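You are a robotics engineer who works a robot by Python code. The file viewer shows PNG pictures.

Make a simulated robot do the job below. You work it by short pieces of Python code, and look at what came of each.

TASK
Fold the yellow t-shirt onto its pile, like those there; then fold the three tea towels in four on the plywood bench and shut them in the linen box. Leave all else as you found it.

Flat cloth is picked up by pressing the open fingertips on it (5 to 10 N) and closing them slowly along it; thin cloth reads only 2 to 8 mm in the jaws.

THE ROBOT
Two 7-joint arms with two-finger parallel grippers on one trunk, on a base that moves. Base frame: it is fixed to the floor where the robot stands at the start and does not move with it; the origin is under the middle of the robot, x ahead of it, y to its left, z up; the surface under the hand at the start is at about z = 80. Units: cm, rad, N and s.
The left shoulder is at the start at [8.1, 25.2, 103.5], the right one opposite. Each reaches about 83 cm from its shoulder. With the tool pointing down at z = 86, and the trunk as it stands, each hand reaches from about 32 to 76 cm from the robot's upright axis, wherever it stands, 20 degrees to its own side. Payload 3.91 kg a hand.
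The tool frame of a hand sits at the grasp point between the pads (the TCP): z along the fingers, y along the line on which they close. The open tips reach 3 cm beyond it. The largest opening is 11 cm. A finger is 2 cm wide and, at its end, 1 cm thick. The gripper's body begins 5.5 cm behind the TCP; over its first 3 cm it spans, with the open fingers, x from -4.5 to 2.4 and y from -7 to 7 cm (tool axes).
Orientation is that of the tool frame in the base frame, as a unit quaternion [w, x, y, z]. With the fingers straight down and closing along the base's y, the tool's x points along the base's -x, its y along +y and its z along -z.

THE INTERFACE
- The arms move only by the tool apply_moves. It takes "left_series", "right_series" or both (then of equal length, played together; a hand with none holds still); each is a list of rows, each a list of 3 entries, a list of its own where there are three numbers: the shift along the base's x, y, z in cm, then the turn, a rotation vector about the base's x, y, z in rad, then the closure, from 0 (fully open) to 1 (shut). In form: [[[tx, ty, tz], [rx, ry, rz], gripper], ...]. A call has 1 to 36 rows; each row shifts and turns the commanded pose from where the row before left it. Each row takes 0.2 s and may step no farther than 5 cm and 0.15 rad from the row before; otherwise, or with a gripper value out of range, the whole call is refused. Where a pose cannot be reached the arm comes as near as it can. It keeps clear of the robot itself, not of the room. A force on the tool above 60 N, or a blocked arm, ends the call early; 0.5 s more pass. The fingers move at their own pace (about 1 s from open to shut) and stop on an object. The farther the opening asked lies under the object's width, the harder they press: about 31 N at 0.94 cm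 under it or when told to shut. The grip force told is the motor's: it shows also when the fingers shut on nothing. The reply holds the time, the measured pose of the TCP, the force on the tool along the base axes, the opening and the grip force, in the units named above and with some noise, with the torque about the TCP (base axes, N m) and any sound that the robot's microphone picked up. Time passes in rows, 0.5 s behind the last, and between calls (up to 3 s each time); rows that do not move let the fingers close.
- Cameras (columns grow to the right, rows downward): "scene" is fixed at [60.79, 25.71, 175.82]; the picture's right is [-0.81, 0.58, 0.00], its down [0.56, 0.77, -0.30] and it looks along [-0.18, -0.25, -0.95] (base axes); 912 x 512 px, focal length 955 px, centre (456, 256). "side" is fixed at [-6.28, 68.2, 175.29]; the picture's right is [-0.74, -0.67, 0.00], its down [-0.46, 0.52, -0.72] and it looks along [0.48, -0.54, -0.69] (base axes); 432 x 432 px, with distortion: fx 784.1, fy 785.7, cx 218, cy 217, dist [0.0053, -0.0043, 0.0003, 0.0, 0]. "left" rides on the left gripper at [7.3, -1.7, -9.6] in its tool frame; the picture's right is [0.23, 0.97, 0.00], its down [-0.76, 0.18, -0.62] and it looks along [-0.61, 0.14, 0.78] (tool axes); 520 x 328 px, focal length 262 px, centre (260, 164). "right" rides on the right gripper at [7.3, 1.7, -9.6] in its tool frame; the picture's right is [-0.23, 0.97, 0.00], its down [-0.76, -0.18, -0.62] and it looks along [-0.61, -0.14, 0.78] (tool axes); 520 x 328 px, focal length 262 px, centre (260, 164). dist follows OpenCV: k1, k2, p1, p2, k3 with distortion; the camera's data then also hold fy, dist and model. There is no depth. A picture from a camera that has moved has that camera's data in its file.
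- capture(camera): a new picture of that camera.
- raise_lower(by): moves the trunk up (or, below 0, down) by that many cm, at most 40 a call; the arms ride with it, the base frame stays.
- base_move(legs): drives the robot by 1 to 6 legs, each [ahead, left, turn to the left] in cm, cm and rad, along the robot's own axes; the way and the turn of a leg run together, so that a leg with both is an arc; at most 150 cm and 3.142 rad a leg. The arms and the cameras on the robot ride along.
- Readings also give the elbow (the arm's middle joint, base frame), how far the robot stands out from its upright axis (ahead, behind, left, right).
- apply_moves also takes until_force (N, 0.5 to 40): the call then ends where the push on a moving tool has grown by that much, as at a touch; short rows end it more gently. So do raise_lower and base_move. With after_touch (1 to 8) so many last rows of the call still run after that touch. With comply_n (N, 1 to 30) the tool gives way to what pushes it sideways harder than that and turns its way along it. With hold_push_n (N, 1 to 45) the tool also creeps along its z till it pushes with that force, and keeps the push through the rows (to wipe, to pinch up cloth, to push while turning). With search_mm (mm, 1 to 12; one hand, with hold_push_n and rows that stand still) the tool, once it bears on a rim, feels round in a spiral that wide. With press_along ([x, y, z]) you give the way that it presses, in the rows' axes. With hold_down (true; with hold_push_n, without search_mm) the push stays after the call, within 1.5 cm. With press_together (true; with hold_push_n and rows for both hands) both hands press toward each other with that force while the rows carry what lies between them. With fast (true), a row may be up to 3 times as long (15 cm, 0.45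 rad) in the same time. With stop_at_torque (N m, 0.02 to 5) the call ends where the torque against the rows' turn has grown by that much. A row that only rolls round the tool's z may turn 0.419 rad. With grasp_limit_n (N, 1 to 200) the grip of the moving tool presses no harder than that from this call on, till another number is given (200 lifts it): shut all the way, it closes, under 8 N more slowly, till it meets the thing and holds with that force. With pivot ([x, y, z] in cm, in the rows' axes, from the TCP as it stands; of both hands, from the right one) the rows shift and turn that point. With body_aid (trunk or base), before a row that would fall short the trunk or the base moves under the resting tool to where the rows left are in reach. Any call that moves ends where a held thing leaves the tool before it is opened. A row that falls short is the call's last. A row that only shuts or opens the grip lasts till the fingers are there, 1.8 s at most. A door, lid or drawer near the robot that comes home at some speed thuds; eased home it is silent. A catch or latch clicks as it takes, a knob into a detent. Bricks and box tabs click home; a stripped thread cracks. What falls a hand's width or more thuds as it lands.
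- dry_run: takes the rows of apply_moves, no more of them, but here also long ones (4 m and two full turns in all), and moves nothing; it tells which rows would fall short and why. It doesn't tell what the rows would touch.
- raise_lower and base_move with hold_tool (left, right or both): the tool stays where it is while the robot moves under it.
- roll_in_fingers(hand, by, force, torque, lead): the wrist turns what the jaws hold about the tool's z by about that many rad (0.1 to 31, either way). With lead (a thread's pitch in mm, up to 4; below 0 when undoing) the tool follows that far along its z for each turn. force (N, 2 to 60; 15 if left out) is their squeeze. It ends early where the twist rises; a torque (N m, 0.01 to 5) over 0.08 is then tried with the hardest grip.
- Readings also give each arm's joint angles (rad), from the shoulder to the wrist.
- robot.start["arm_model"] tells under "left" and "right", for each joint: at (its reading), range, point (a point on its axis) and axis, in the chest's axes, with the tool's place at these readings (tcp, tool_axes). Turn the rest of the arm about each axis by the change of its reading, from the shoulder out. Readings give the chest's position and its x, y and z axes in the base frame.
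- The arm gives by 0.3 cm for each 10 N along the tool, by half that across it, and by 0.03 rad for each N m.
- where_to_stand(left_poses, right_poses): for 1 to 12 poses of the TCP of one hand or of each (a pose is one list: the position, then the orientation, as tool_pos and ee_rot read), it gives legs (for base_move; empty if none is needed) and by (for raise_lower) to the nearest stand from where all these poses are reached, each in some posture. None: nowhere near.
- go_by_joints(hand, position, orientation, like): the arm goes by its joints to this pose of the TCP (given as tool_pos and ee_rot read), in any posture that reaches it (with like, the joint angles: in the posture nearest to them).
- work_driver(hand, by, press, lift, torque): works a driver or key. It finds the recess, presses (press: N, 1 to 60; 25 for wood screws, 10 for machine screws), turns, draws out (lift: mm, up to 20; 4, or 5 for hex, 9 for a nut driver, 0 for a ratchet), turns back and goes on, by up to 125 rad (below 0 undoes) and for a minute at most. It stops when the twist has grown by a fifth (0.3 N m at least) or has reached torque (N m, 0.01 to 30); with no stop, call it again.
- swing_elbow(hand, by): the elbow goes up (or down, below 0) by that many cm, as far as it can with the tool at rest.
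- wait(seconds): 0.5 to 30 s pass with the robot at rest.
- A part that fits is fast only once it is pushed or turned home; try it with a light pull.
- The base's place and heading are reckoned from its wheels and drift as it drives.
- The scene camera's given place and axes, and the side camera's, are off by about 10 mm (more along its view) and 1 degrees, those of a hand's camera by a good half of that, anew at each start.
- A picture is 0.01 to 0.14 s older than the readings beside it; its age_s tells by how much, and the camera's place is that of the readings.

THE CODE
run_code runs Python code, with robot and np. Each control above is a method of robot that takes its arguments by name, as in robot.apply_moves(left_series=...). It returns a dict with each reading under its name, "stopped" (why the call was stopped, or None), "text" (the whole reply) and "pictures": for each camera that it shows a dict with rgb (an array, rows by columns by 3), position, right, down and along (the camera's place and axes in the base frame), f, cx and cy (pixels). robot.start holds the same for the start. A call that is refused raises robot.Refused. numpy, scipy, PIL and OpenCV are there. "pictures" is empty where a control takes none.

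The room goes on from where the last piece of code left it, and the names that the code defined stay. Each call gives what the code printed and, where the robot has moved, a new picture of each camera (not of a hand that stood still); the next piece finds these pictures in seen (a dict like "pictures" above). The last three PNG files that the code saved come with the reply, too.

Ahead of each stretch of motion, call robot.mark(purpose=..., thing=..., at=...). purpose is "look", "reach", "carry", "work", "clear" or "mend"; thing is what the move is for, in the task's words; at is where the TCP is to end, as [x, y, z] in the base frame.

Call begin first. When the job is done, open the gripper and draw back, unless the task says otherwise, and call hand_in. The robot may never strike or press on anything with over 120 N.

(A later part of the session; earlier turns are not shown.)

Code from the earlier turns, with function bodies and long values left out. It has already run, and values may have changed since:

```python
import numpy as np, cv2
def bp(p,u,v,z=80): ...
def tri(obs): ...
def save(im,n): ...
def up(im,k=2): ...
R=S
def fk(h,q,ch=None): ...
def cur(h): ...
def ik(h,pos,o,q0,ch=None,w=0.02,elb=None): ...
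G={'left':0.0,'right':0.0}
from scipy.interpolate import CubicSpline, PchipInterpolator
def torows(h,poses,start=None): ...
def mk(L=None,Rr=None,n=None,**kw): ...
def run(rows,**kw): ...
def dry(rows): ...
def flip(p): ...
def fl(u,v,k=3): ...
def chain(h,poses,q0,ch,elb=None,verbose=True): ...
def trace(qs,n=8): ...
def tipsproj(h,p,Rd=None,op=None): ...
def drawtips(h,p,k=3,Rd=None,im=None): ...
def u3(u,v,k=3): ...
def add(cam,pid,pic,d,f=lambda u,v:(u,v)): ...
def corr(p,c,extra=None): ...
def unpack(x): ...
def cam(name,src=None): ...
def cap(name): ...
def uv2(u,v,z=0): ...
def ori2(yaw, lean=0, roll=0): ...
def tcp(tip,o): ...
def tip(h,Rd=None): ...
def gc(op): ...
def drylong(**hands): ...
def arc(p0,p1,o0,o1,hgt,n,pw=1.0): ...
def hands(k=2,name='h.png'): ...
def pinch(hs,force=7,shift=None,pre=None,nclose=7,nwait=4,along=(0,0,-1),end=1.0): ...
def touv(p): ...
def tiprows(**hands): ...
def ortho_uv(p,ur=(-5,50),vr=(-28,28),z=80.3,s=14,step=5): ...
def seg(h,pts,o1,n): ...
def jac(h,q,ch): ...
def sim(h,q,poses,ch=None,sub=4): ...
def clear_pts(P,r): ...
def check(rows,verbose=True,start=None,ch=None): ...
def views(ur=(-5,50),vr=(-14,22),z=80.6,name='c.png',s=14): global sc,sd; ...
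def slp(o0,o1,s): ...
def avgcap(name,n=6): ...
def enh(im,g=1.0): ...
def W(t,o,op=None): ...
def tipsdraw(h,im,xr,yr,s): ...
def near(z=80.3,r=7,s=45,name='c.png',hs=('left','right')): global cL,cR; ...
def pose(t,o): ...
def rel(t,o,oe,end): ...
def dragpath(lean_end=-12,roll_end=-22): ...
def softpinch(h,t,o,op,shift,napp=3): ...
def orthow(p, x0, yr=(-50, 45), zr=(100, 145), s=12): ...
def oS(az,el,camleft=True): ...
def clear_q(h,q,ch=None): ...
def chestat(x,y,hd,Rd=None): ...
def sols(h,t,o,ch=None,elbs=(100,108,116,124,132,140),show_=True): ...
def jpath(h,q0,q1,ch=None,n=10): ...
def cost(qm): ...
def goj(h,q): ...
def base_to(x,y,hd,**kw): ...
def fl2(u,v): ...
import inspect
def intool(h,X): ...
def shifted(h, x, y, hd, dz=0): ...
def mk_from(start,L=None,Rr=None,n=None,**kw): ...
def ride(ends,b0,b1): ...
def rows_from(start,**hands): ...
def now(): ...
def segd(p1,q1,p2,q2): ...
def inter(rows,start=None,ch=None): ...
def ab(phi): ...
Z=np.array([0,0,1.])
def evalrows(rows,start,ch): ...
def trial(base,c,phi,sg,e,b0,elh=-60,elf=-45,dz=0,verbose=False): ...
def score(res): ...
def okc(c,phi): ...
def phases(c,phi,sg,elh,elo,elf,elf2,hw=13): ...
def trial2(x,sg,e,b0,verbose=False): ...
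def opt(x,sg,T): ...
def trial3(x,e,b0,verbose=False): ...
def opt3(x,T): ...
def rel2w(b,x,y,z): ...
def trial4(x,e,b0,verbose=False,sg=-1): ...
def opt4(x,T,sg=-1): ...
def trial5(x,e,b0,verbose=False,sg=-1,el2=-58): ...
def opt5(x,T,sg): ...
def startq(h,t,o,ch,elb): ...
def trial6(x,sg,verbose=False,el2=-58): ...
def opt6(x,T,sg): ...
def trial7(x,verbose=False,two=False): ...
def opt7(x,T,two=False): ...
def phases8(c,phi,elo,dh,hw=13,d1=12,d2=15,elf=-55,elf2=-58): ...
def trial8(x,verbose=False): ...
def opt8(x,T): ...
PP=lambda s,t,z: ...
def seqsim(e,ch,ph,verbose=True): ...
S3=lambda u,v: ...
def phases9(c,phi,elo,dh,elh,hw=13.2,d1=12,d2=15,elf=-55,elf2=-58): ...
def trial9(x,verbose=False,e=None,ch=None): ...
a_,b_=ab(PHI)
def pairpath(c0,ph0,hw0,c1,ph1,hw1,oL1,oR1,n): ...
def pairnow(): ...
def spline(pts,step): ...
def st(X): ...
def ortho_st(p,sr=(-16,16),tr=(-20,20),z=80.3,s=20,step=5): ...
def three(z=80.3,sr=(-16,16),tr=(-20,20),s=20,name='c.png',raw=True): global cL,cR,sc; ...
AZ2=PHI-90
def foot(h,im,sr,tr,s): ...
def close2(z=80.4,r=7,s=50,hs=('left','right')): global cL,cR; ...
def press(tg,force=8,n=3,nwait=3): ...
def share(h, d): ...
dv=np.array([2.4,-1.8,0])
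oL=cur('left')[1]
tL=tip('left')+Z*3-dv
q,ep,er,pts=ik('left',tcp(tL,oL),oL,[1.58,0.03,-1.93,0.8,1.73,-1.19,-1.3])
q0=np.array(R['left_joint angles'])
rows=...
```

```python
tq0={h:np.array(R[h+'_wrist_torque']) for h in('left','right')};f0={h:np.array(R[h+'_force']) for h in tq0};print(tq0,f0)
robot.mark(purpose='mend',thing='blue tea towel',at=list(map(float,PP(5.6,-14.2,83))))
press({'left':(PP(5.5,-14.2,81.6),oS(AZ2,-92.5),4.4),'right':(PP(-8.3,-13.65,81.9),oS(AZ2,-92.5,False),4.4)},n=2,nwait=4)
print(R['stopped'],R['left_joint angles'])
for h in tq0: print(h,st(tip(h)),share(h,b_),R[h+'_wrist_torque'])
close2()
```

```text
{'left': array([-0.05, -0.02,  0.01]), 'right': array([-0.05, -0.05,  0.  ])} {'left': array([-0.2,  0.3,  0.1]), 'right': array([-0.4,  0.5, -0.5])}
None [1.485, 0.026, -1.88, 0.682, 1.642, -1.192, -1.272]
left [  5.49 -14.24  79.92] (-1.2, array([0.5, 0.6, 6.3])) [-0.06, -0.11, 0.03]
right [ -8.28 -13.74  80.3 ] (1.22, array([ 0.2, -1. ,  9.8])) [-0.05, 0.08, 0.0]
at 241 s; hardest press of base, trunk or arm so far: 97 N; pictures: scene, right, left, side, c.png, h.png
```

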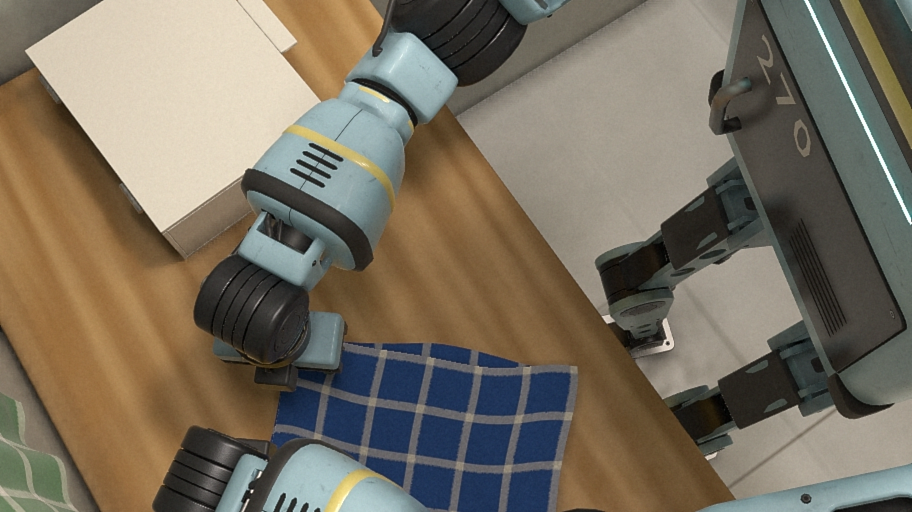

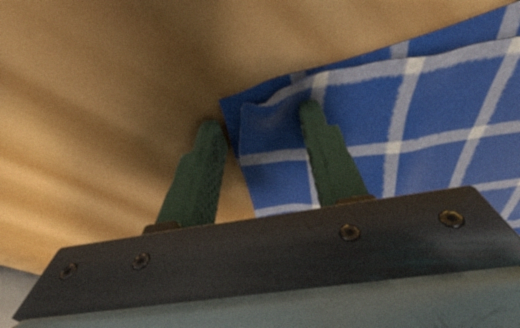

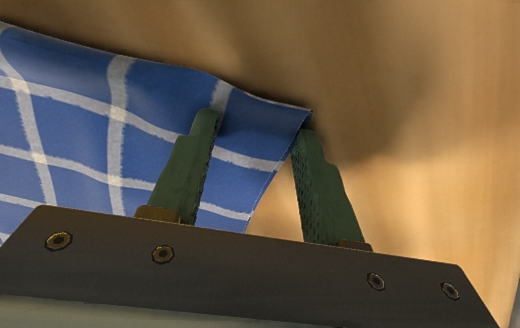

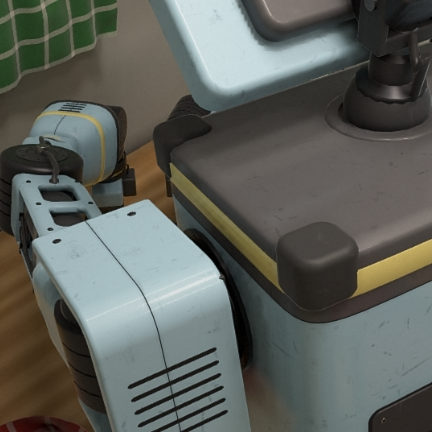

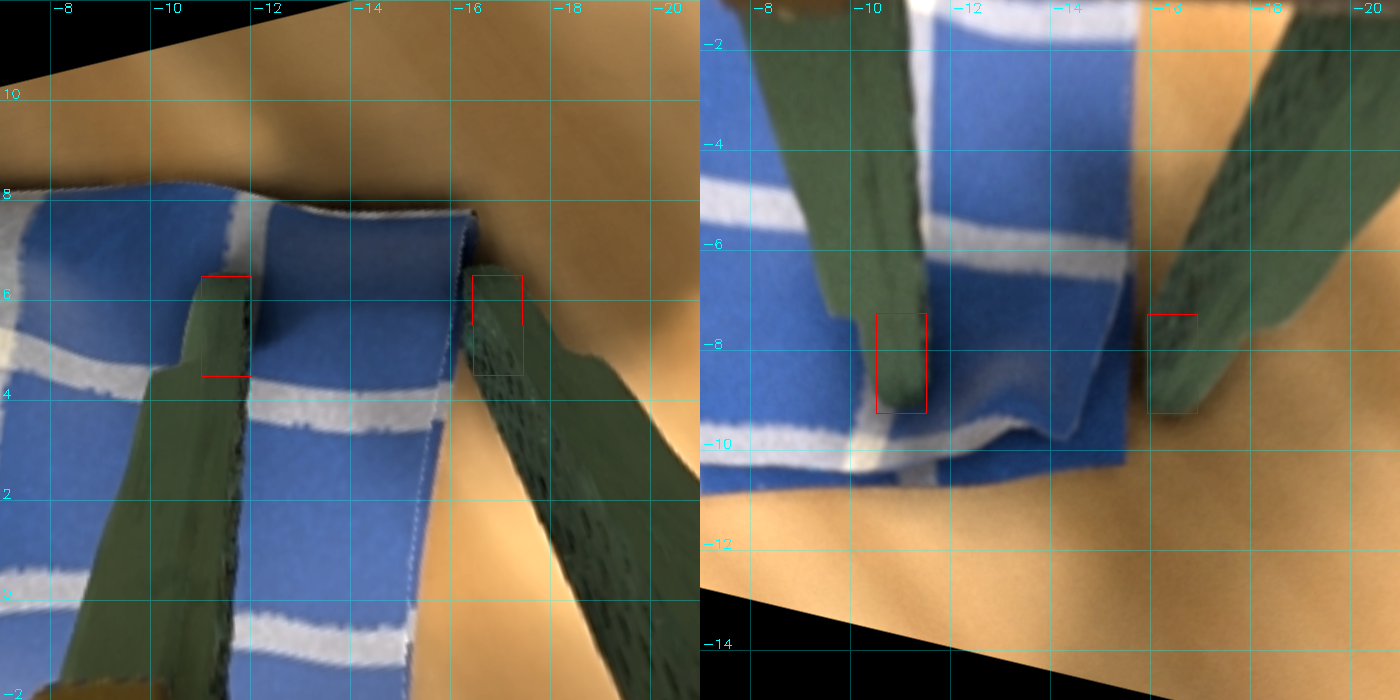

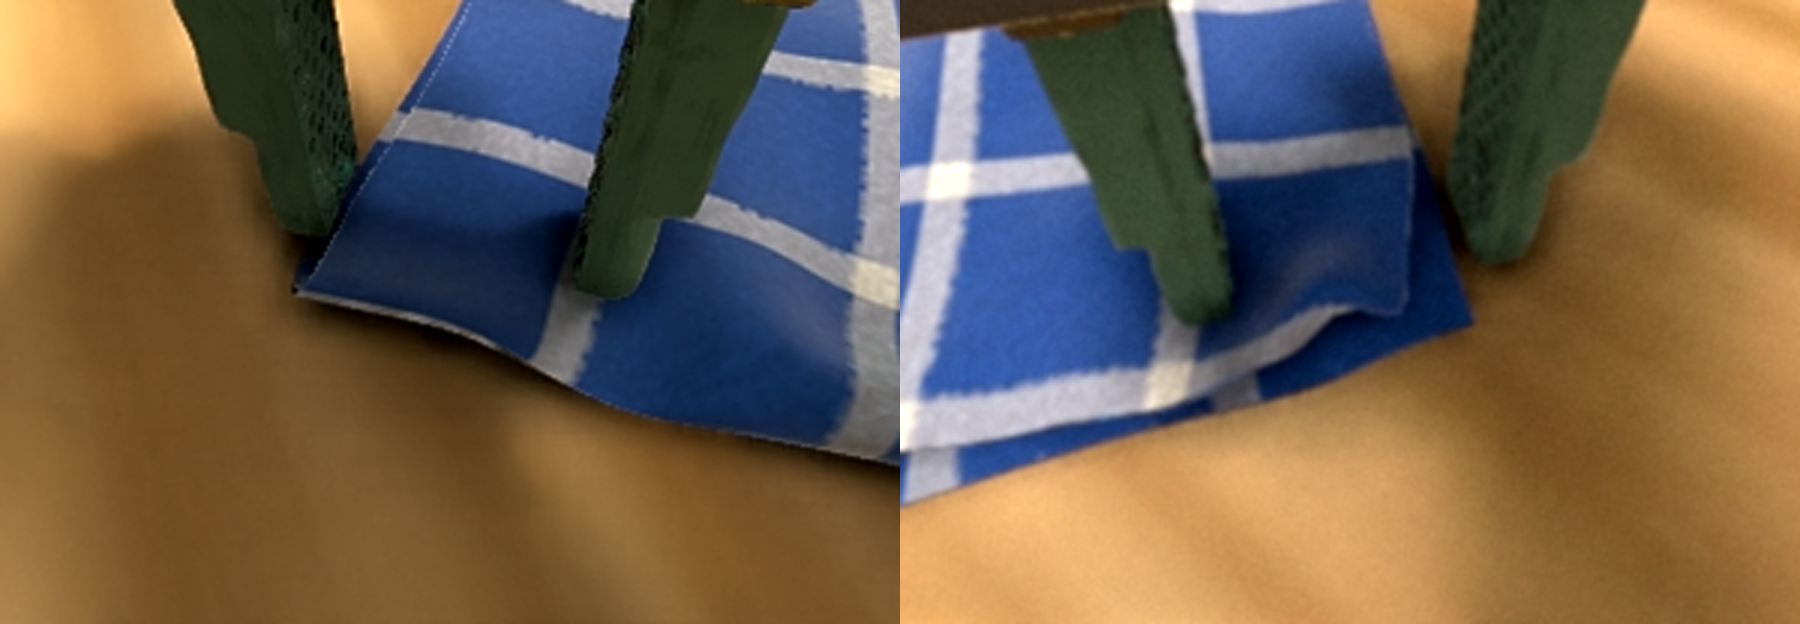

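```python
def sweep(hs,d,force=8,nclose=9,frac=1.0):
    rows={}
    for h in hs:
        op=R[h+'_opening'];g0=G[h];s=np.array(d)*frac*(op-0.6)/2/nclose
        g1=gc(0.6)
        rows[h+'_series']=[[list(map(float,s)),[0,0,0],float(g0+(g1-g0)*(i+1)/nclose)] for i in range(nclose)]+[[[0,0,0],[0,0,0],1.0]]*2
    return run(rows,hold_push_n=force,press_along=[0,0,-1])
sweep(['left','right'],b_)
print(R['left_opening'],R['right_opening'],R['stopped'],st(tip('left')),st(tip('right')))
close2()
```

```text
0.65 1.05 None [  5.34 -12.5   79.85] [ -8.22 -11.9   80.37]
at 248 s; hardest press of base, trunk or arm so far: 97 N; pictures: scene, right, left, side, c.png, h.png
```

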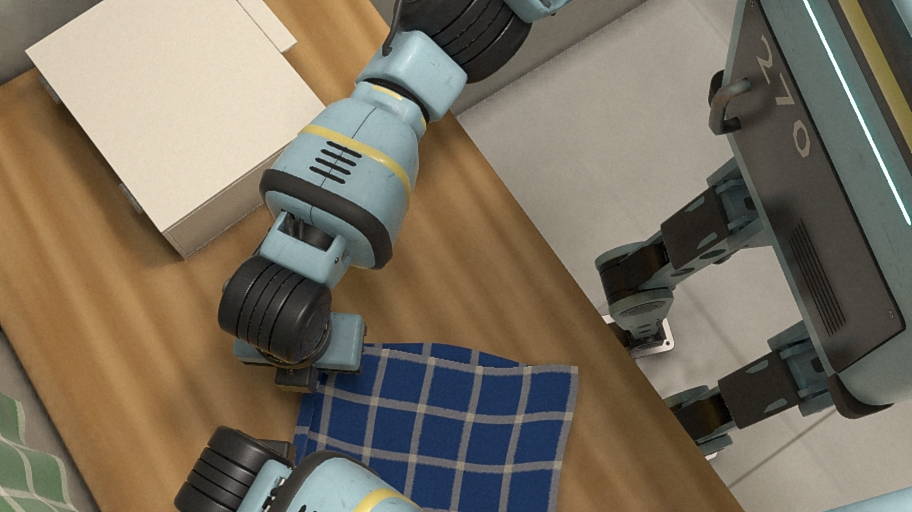

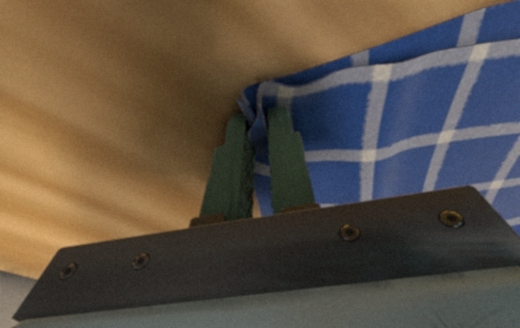

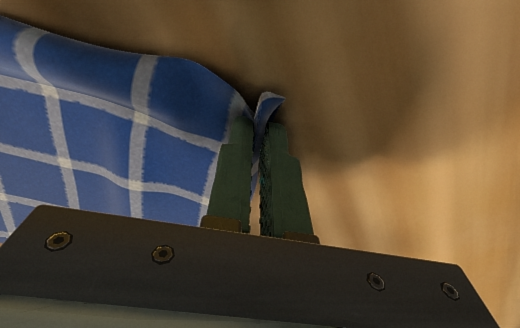

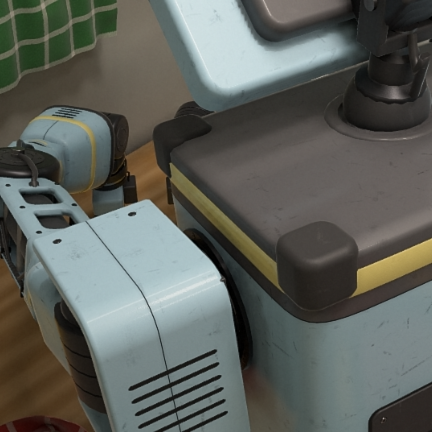

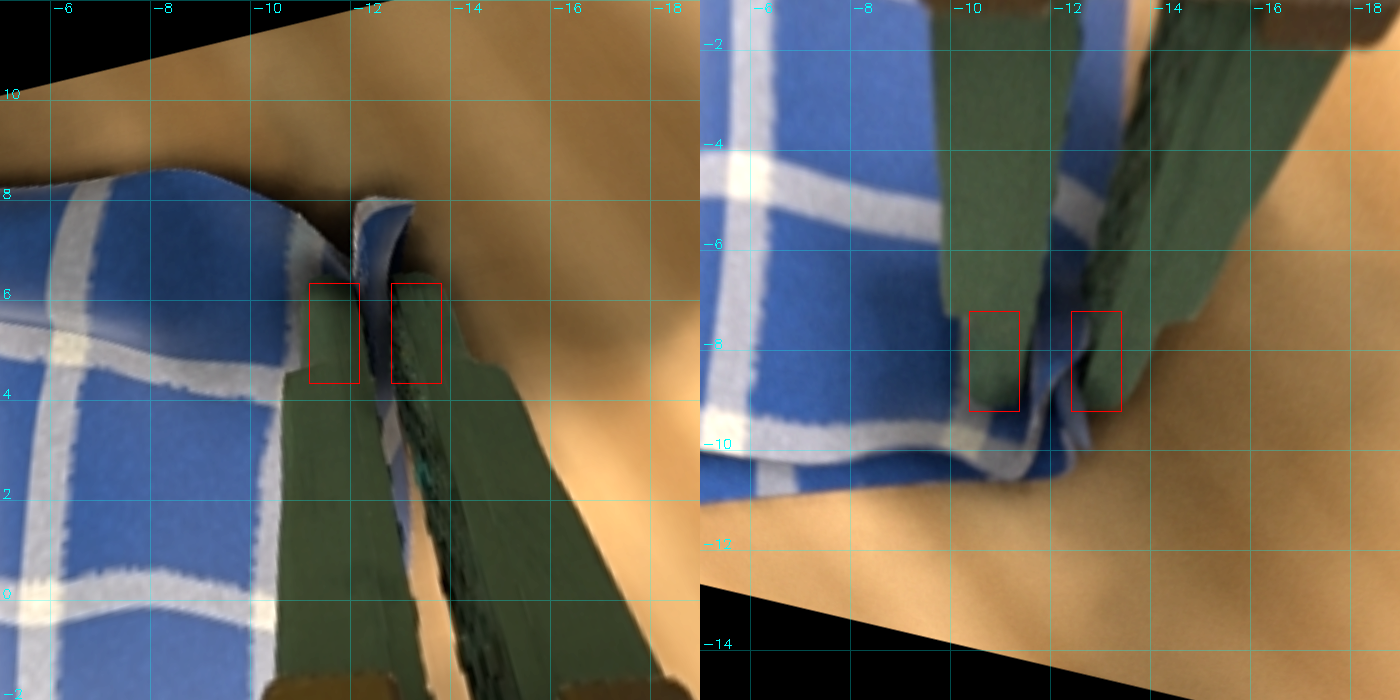

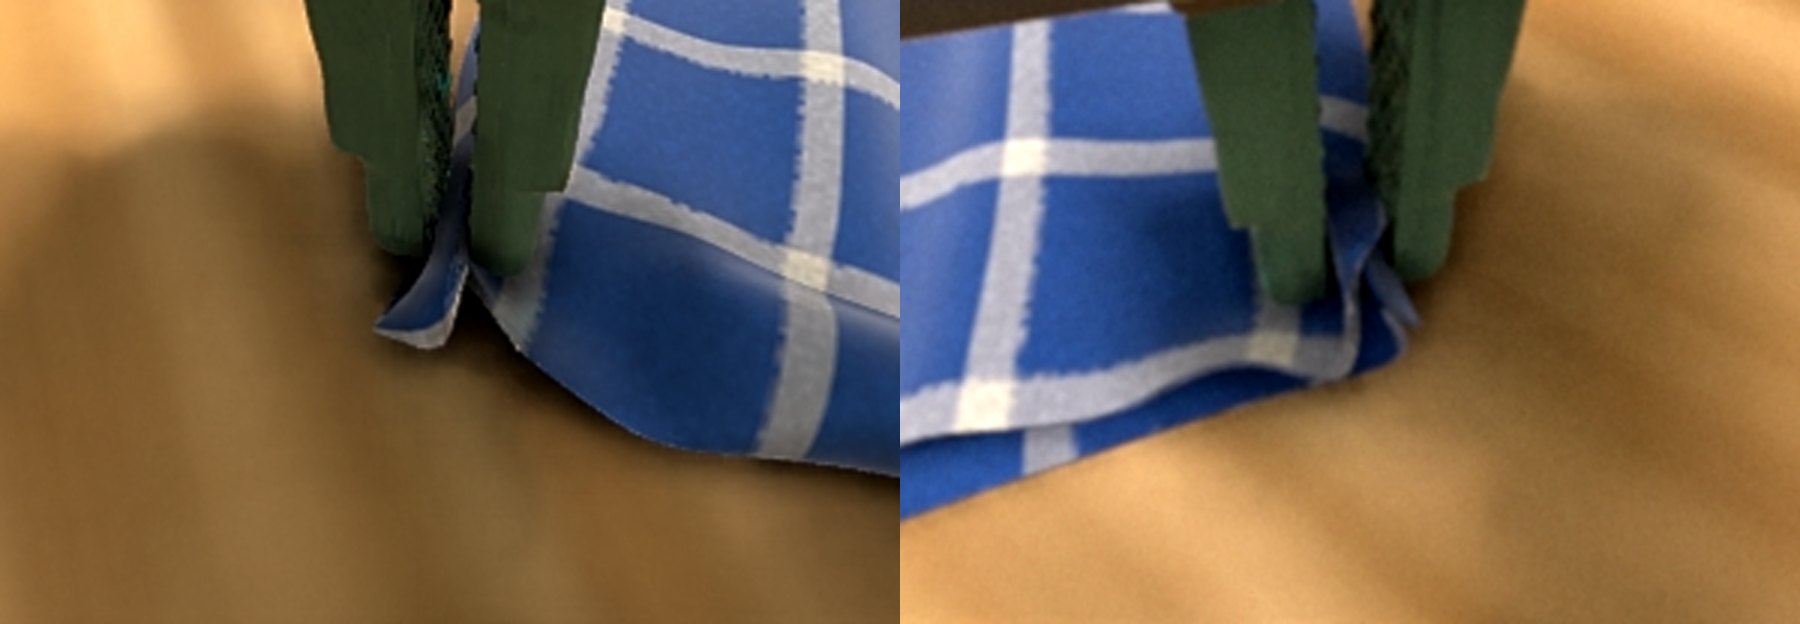

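```python
sc=avgcap('scene',3)
print(st(bp(sc,577.5,367,80.5)),st(bp(sc,557,510,80.5)))
def fold2rows(endL,endR,hgt=8.6,el=-55,d2=12,n=14):
    ws={}
    for h,e_,cl in(('left',endL,True),('right',endR,False)):
        p0=st(tip(h));t0,t1=p0[1],e_[1];o0=cur(h)[1];o1=oS(AZ2+d2,el,cl)
        u=np.array([0,.04,.2,.45,.62,.8,1.]);zz=np.array([0,2.2,6.2,hgt,7.6,5.4,e_[2]-p0[2]])
        pts=np.stack([t0+(t1-t0)*u,p0[2]+zz,u],1);d=np.concatenate([[0],np.cumsum(np.linalg.norm(np.diff(pts[:,:2],axis=0),axis=1))])
        s=np.arange(1,n+1)/n;s=s-0.4*np.sin(2*np.pi*s)/(2*np.pi);K=PchipInterpolator(d,pts)(s*d[-1])
        ws[h]=[(PP(p0[0]+(e_[0]-p0[0])*k[2],k[0],k[1]),slp(o0,o1,np.clip(k[2],0,1))) for k in K]
    return tiprows(**ws)
rows=fold2rows((6.3,7.6,83.6),(-7.6,8.6,83.9))
w=check(rows);inter(rows);ok=dry(rows)
```

```text
[-10.6   14.31  80.5 ] [ 3.61 13.3  80.5 ]
left clear {'green': (4.3, 'fore2')} elbow end [ 56.04  56.61 115.47] zmin 115.5 maxerr 0.0 q [ 1.48  0.78 -2.15  2.28  0.2  -1.22  0.21]
right clear {} elbow end [29.04 -8.38 97.95] zmin 97.9 maxerr 0.0 q [ 0.86  0.04 -1.61  1.9   0.06 -1.96  0.2 ]
arm-arm: fore-fore 13.7 fore-hand 13.7 hand-hand 13.6
14 rows: every row is in reach
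at 248 s; hardest press of base, trunk or arm so far: 97 N; pictures: scene, side
```

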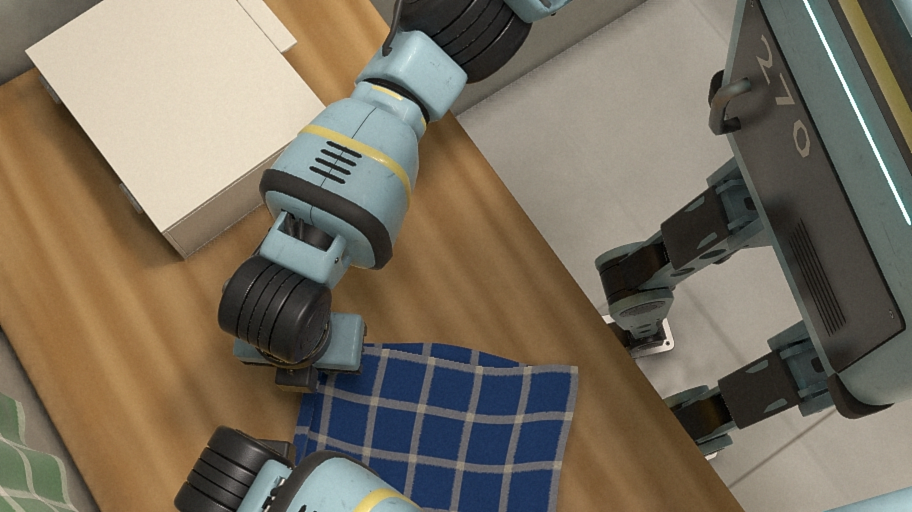

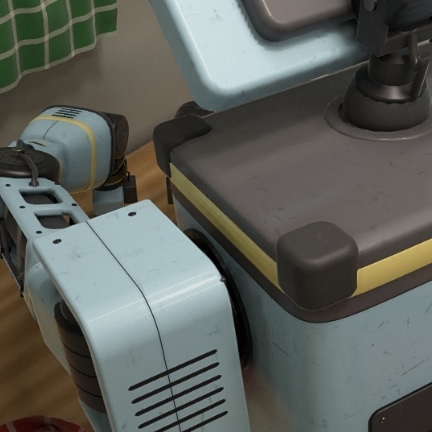

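```python
robot.mark(purpose='work',thing='blue tea towel',at=list(map(float,PP(-7.6,10,86))))
run(rows);print(R['left_opening'],R['right_opening'],R['stopped'],st(tip('left')),st(tip('right')),R['left_joint angles'],R['right_joint angles'])
three(z=80.5,sr=(-15,15),tr=(-8,20),s=24)
```

```text
0.34 0.4 None [ 6.36  7.76 83.15] [-7.69  8.69 83.44] [1.44, 0.794, -2.119, 2.269, 0.187, -1.22, 0.183] [0.84, 0.038, -1.599, 1.885, 0.049, -1.951, 0.187]
at 251 s; hardest press of base, trunk or arm so far: 97 N; pictures: scene, right, left, side, c.png, h.png
```

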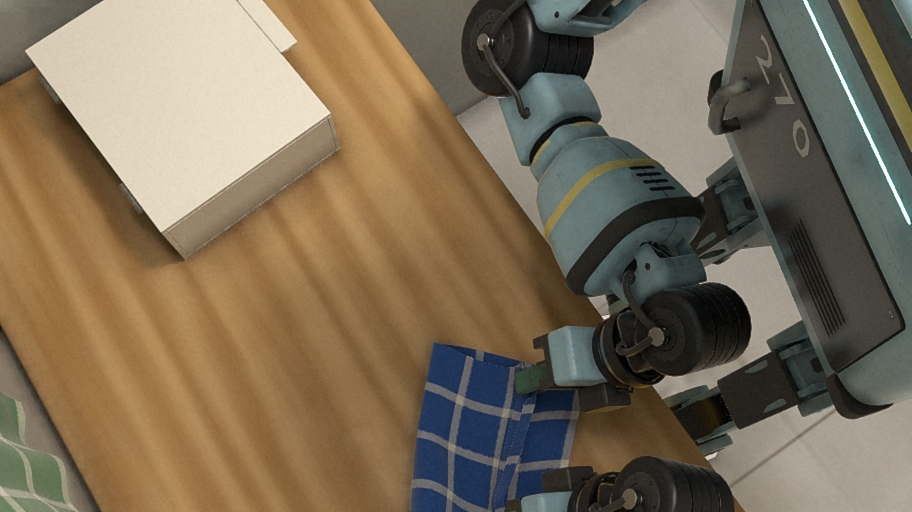

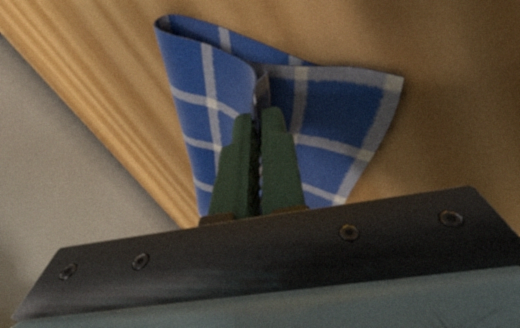

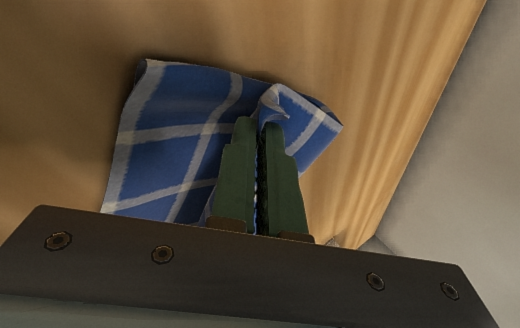

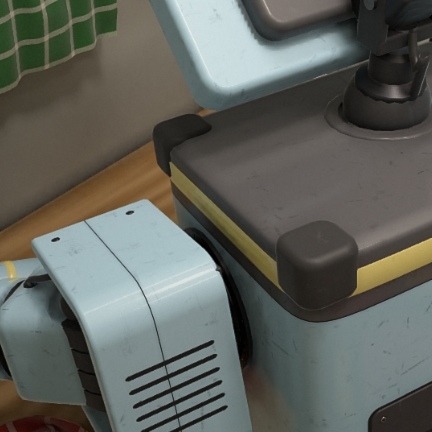

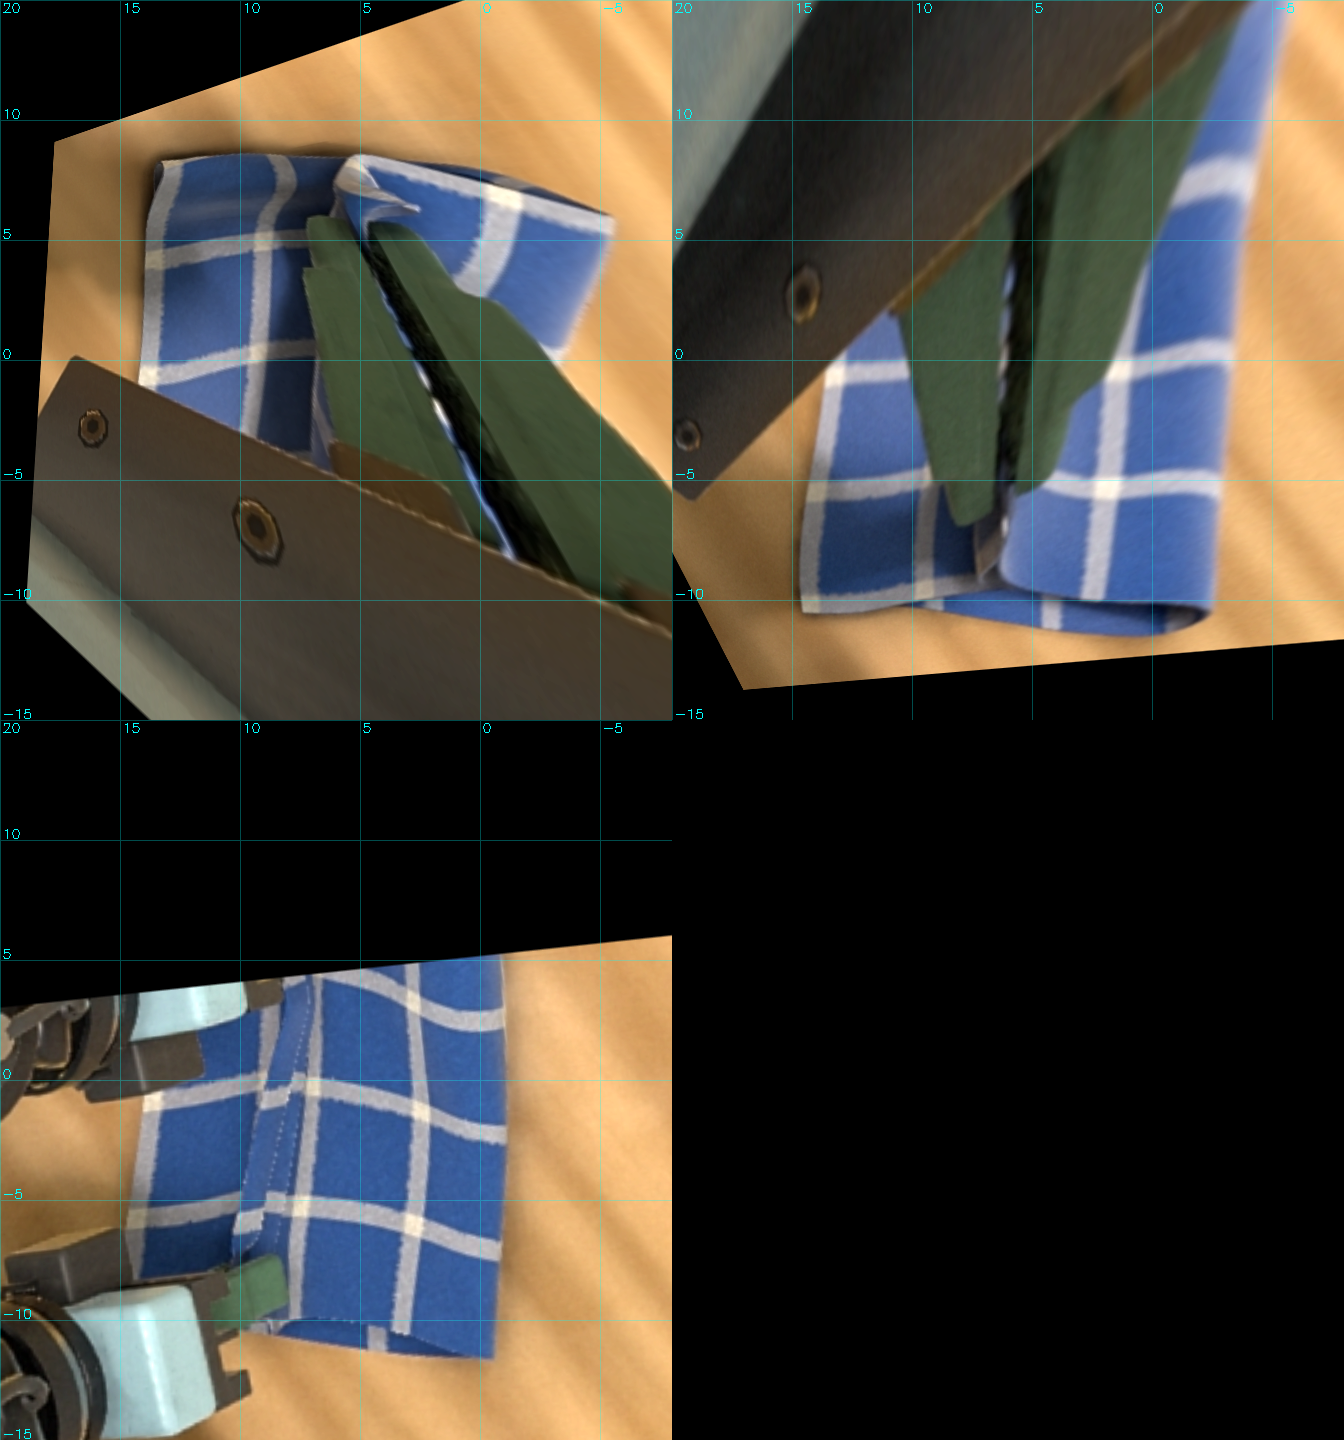

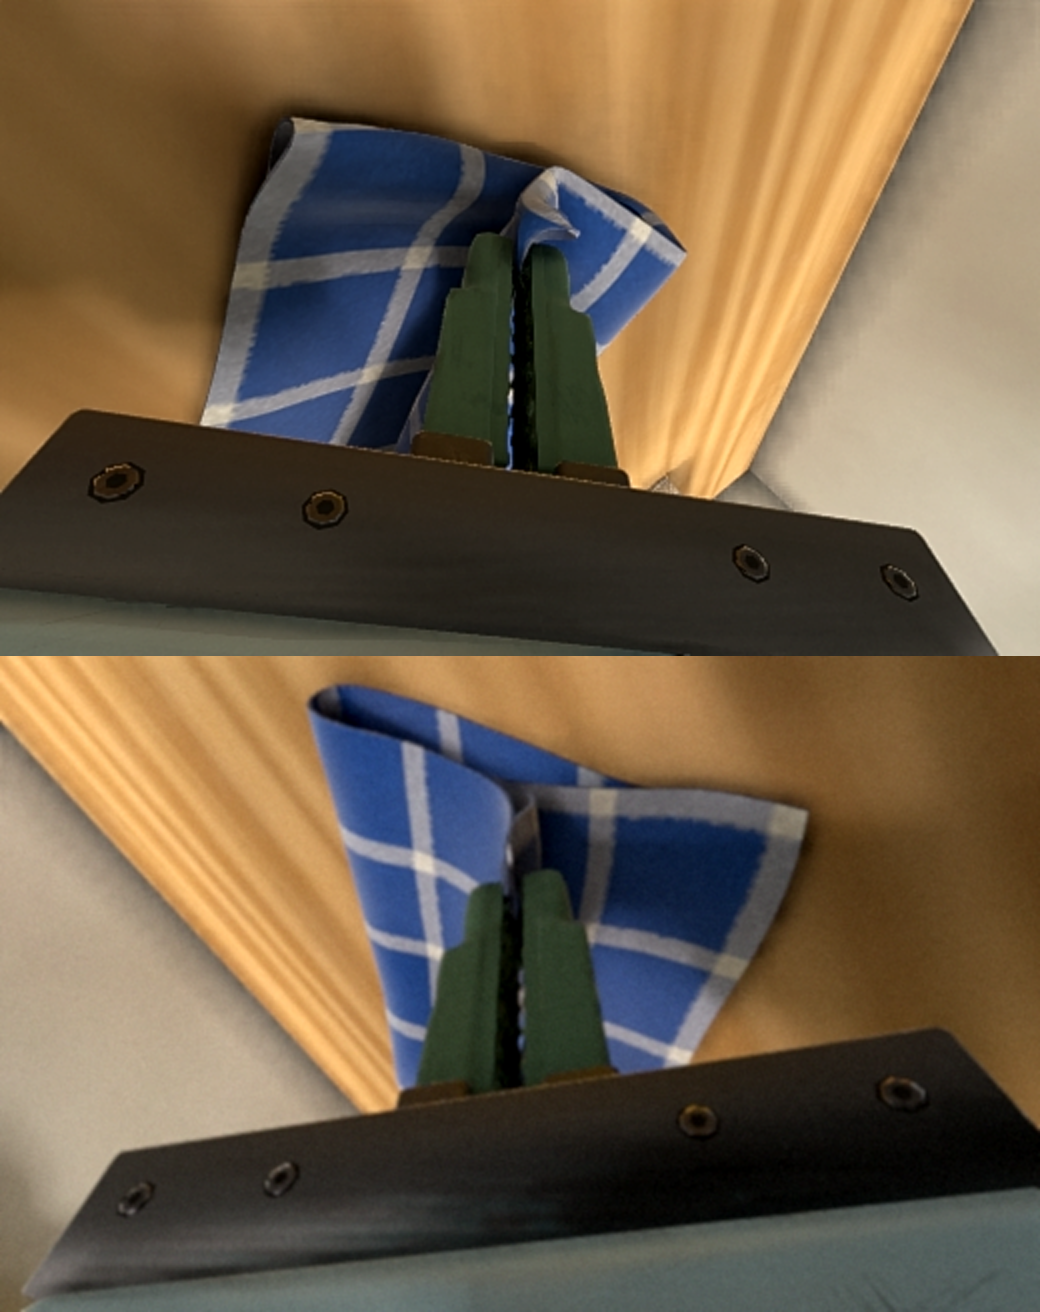

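```python
oL=oS(AZ2+10,-50);oR=oS(AZ2+12,-53,False)
L=[(PP(6.4,9.0,83.2),slp(cur('left')[1],oL,.6),1),(PP(6.4,10.1,82.9),oL,1),(PP(6.4,10.2,83.1),oL,gc(2.2)),(PP(6.4,10.6,83.9),oL,gc(4.4)),(PP(6.4,11.3,85.5),oL,gc(4.4)),(PP(6.4,11.6,88),slp(oL,oS(AZ2+10,-62),.5),gc(4.4)),(PP(6.4,11.6,90.5),oS(AZ2+10,-62),gc(4.4))]
Rr=[(PP(-7.8,9.9,83.4),slp(cur('right')[1],oR,.6),1),(PP(-7.9,11.0,83.2),oR,1),(PP(-7.9,11.1,83.4),oR,gc(2.2)),(PP(-7.9,11.4,84.2),oR,gc(4.4)),(PP(-7.9,11.9,85.8),oR,gc(4.4)),(PP(-7.9,11.7,88.3),slp(oR,oS(AZ2+15,-62,False),.5),gc(4.4)),(PP(-7.9,11,90.8),oS(AZ2+15,-62,False),gc(4.4))]
rows=tiprows(left=L,right=Rr)
w=check(rows);inter(rows)
if w>1.5 and dry(rows):
    robot.mark(purpose='clear',thing='blue tea towel',at=list(map(float,PP(-7.9,12,93))))
    run(rows);print(R['stopped'],R['left_joint angles'],R['right_joint angles'])
    three(z=80.8,sr=(-15,15),tr=(-8,20),s=24)
```

```text
left clear {'Lwall': (3.8, 'elb'), 'bench': (4.9, 'body')} elbow end [ 55.7   59.66 120.37] zmin 113.6 maxerr 0.8 q [ 1.66  0.9  -2.11  2.48  0.5  -1.26  0.07]
right clear {'bench': (5.8, 'body')} elbow end [ 38.56  -9.24 109.48] zmin 97.3 maxerr 0.0 q [ 1.32 -0.04 -1.76  2.06  0.69 -1.93  0.59]
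arm-arm: fore-fore 14.4 fore-hand 14.2 hand-hand 14.1
7 rows: every row is in reach
None [1.644, 0.918, -2.086, 2.515, 0.494, -1.288, 0.063] [1.674, -0.145, -1.976, 2.063, 0.962, -1.648, 0.867]
at 255 s; hardest press of base, trunk or arm so far: 97 N; pictures: scene, right, left, side, c.png, h.png
```

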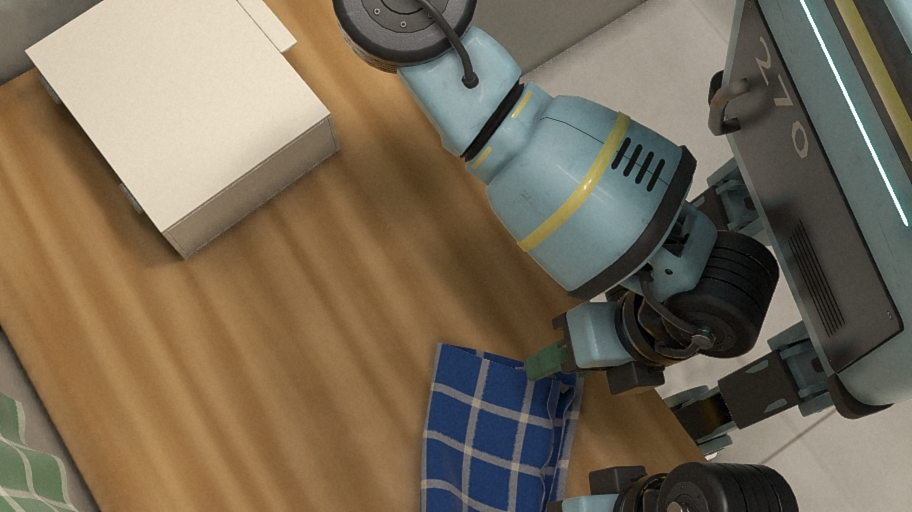

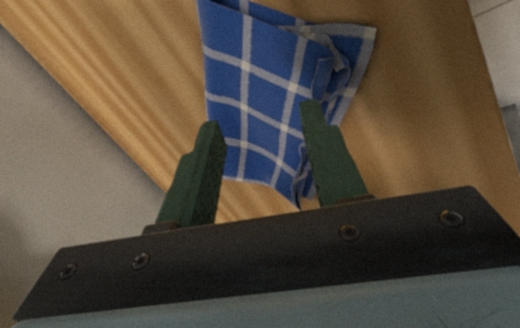

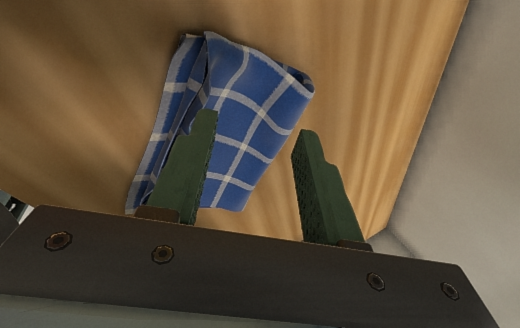

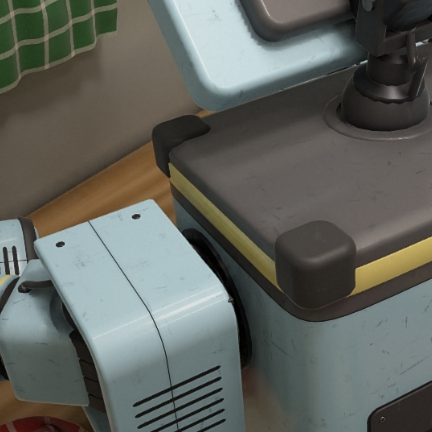

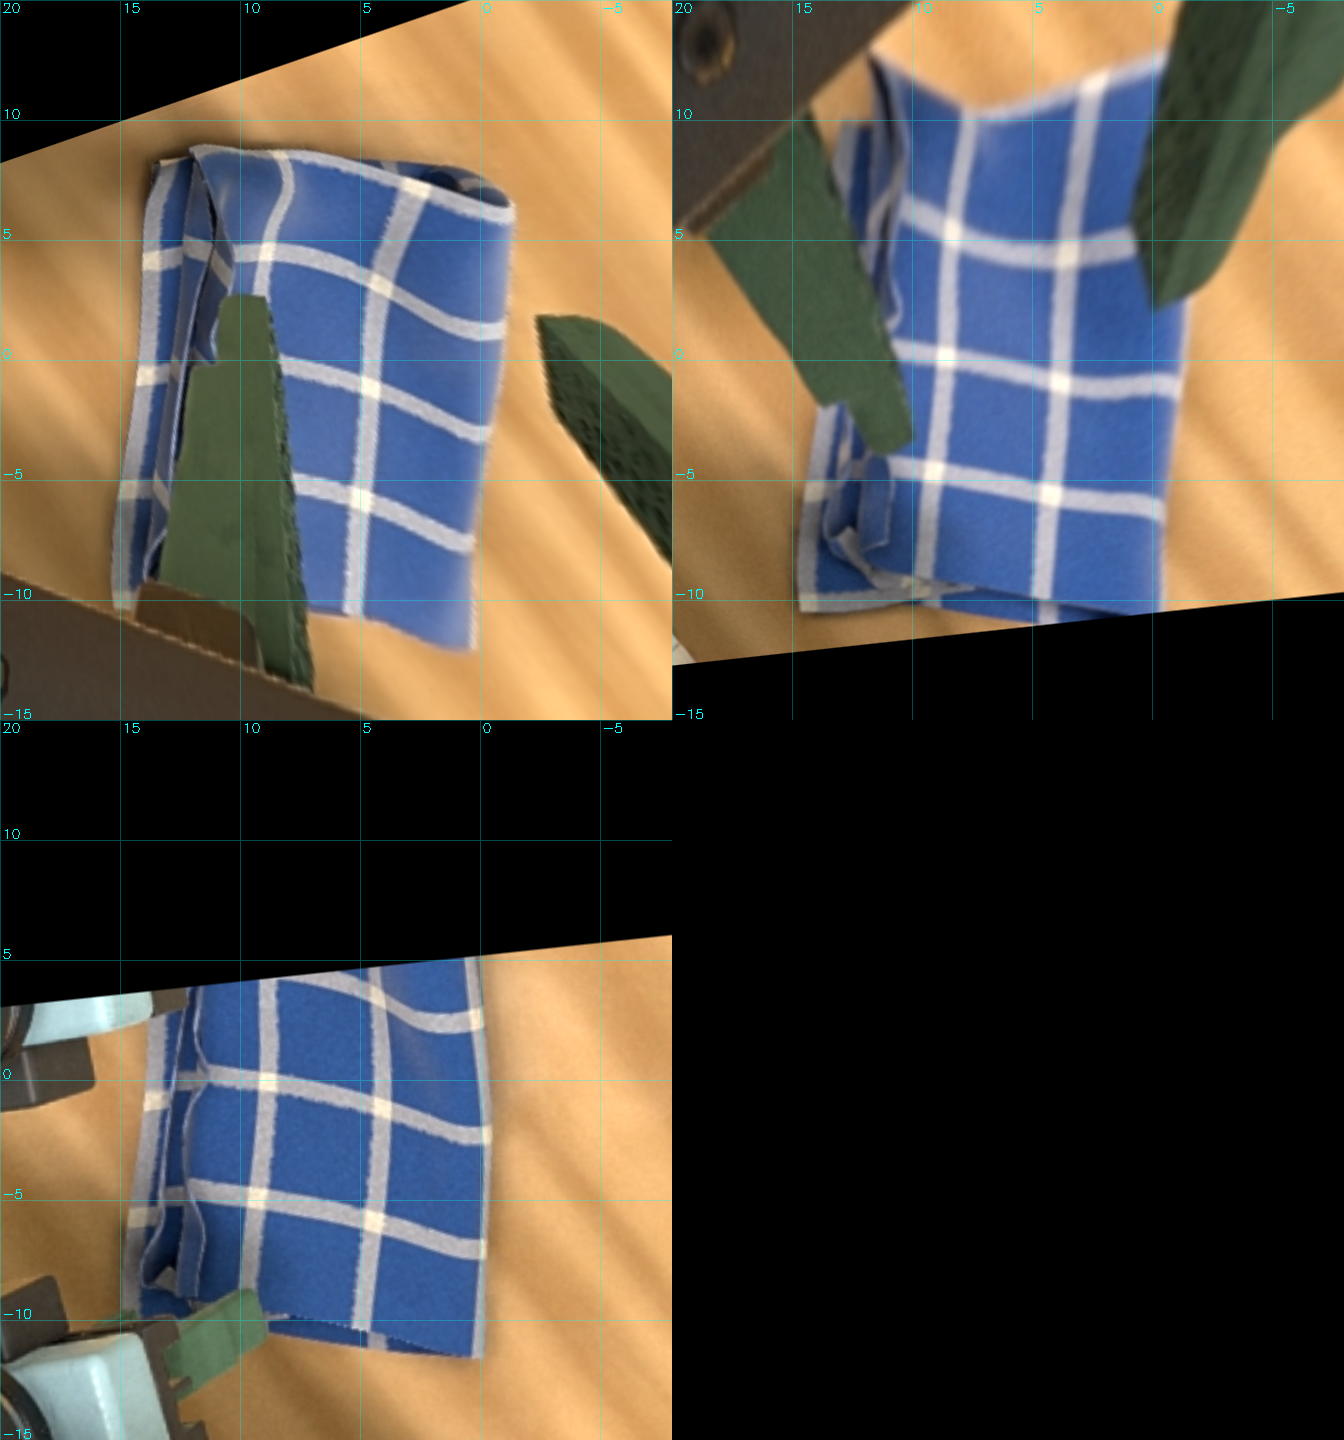

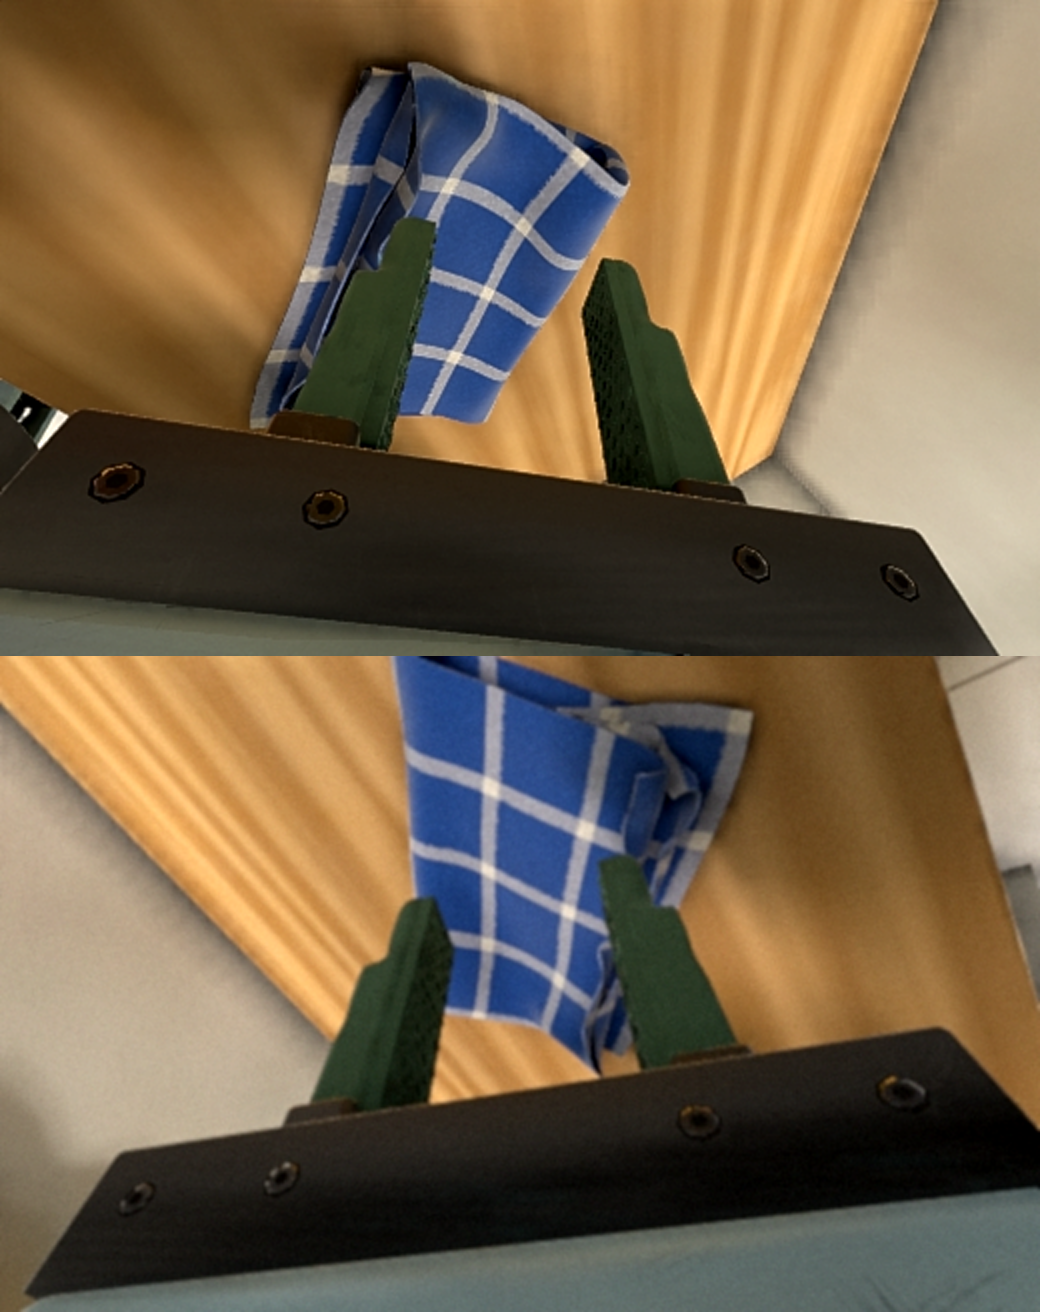

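```python
cR=avgcap('right',10);cL=avgcap('left',8);sc=avgcap('scene',8)
save(np.hstack([up(enh(cL['rgb'][20:220,110:260]),5),up(enh(cR['rgb'][10:210,240:390]),5)]),'a.png');save(up(enh(sc['rgb'][330:512,410:600]),5),'b.png')
print(st(tri([(cL,207,31),(cR,300,208)])[0]),st(tri([(cL,185,33),(cR,312,199)])[0]),st(tri([(cL,313,92),(cR,222,178)])[0]))
```

```text
[ 9.32 12.52 82.91] [ 8.52 13.45 81.62] [ 7.55  2.51 84.42]
at 255 s; hardest press of base, trunk or arm so far: 97 N; pictures: a.png, b.png
```

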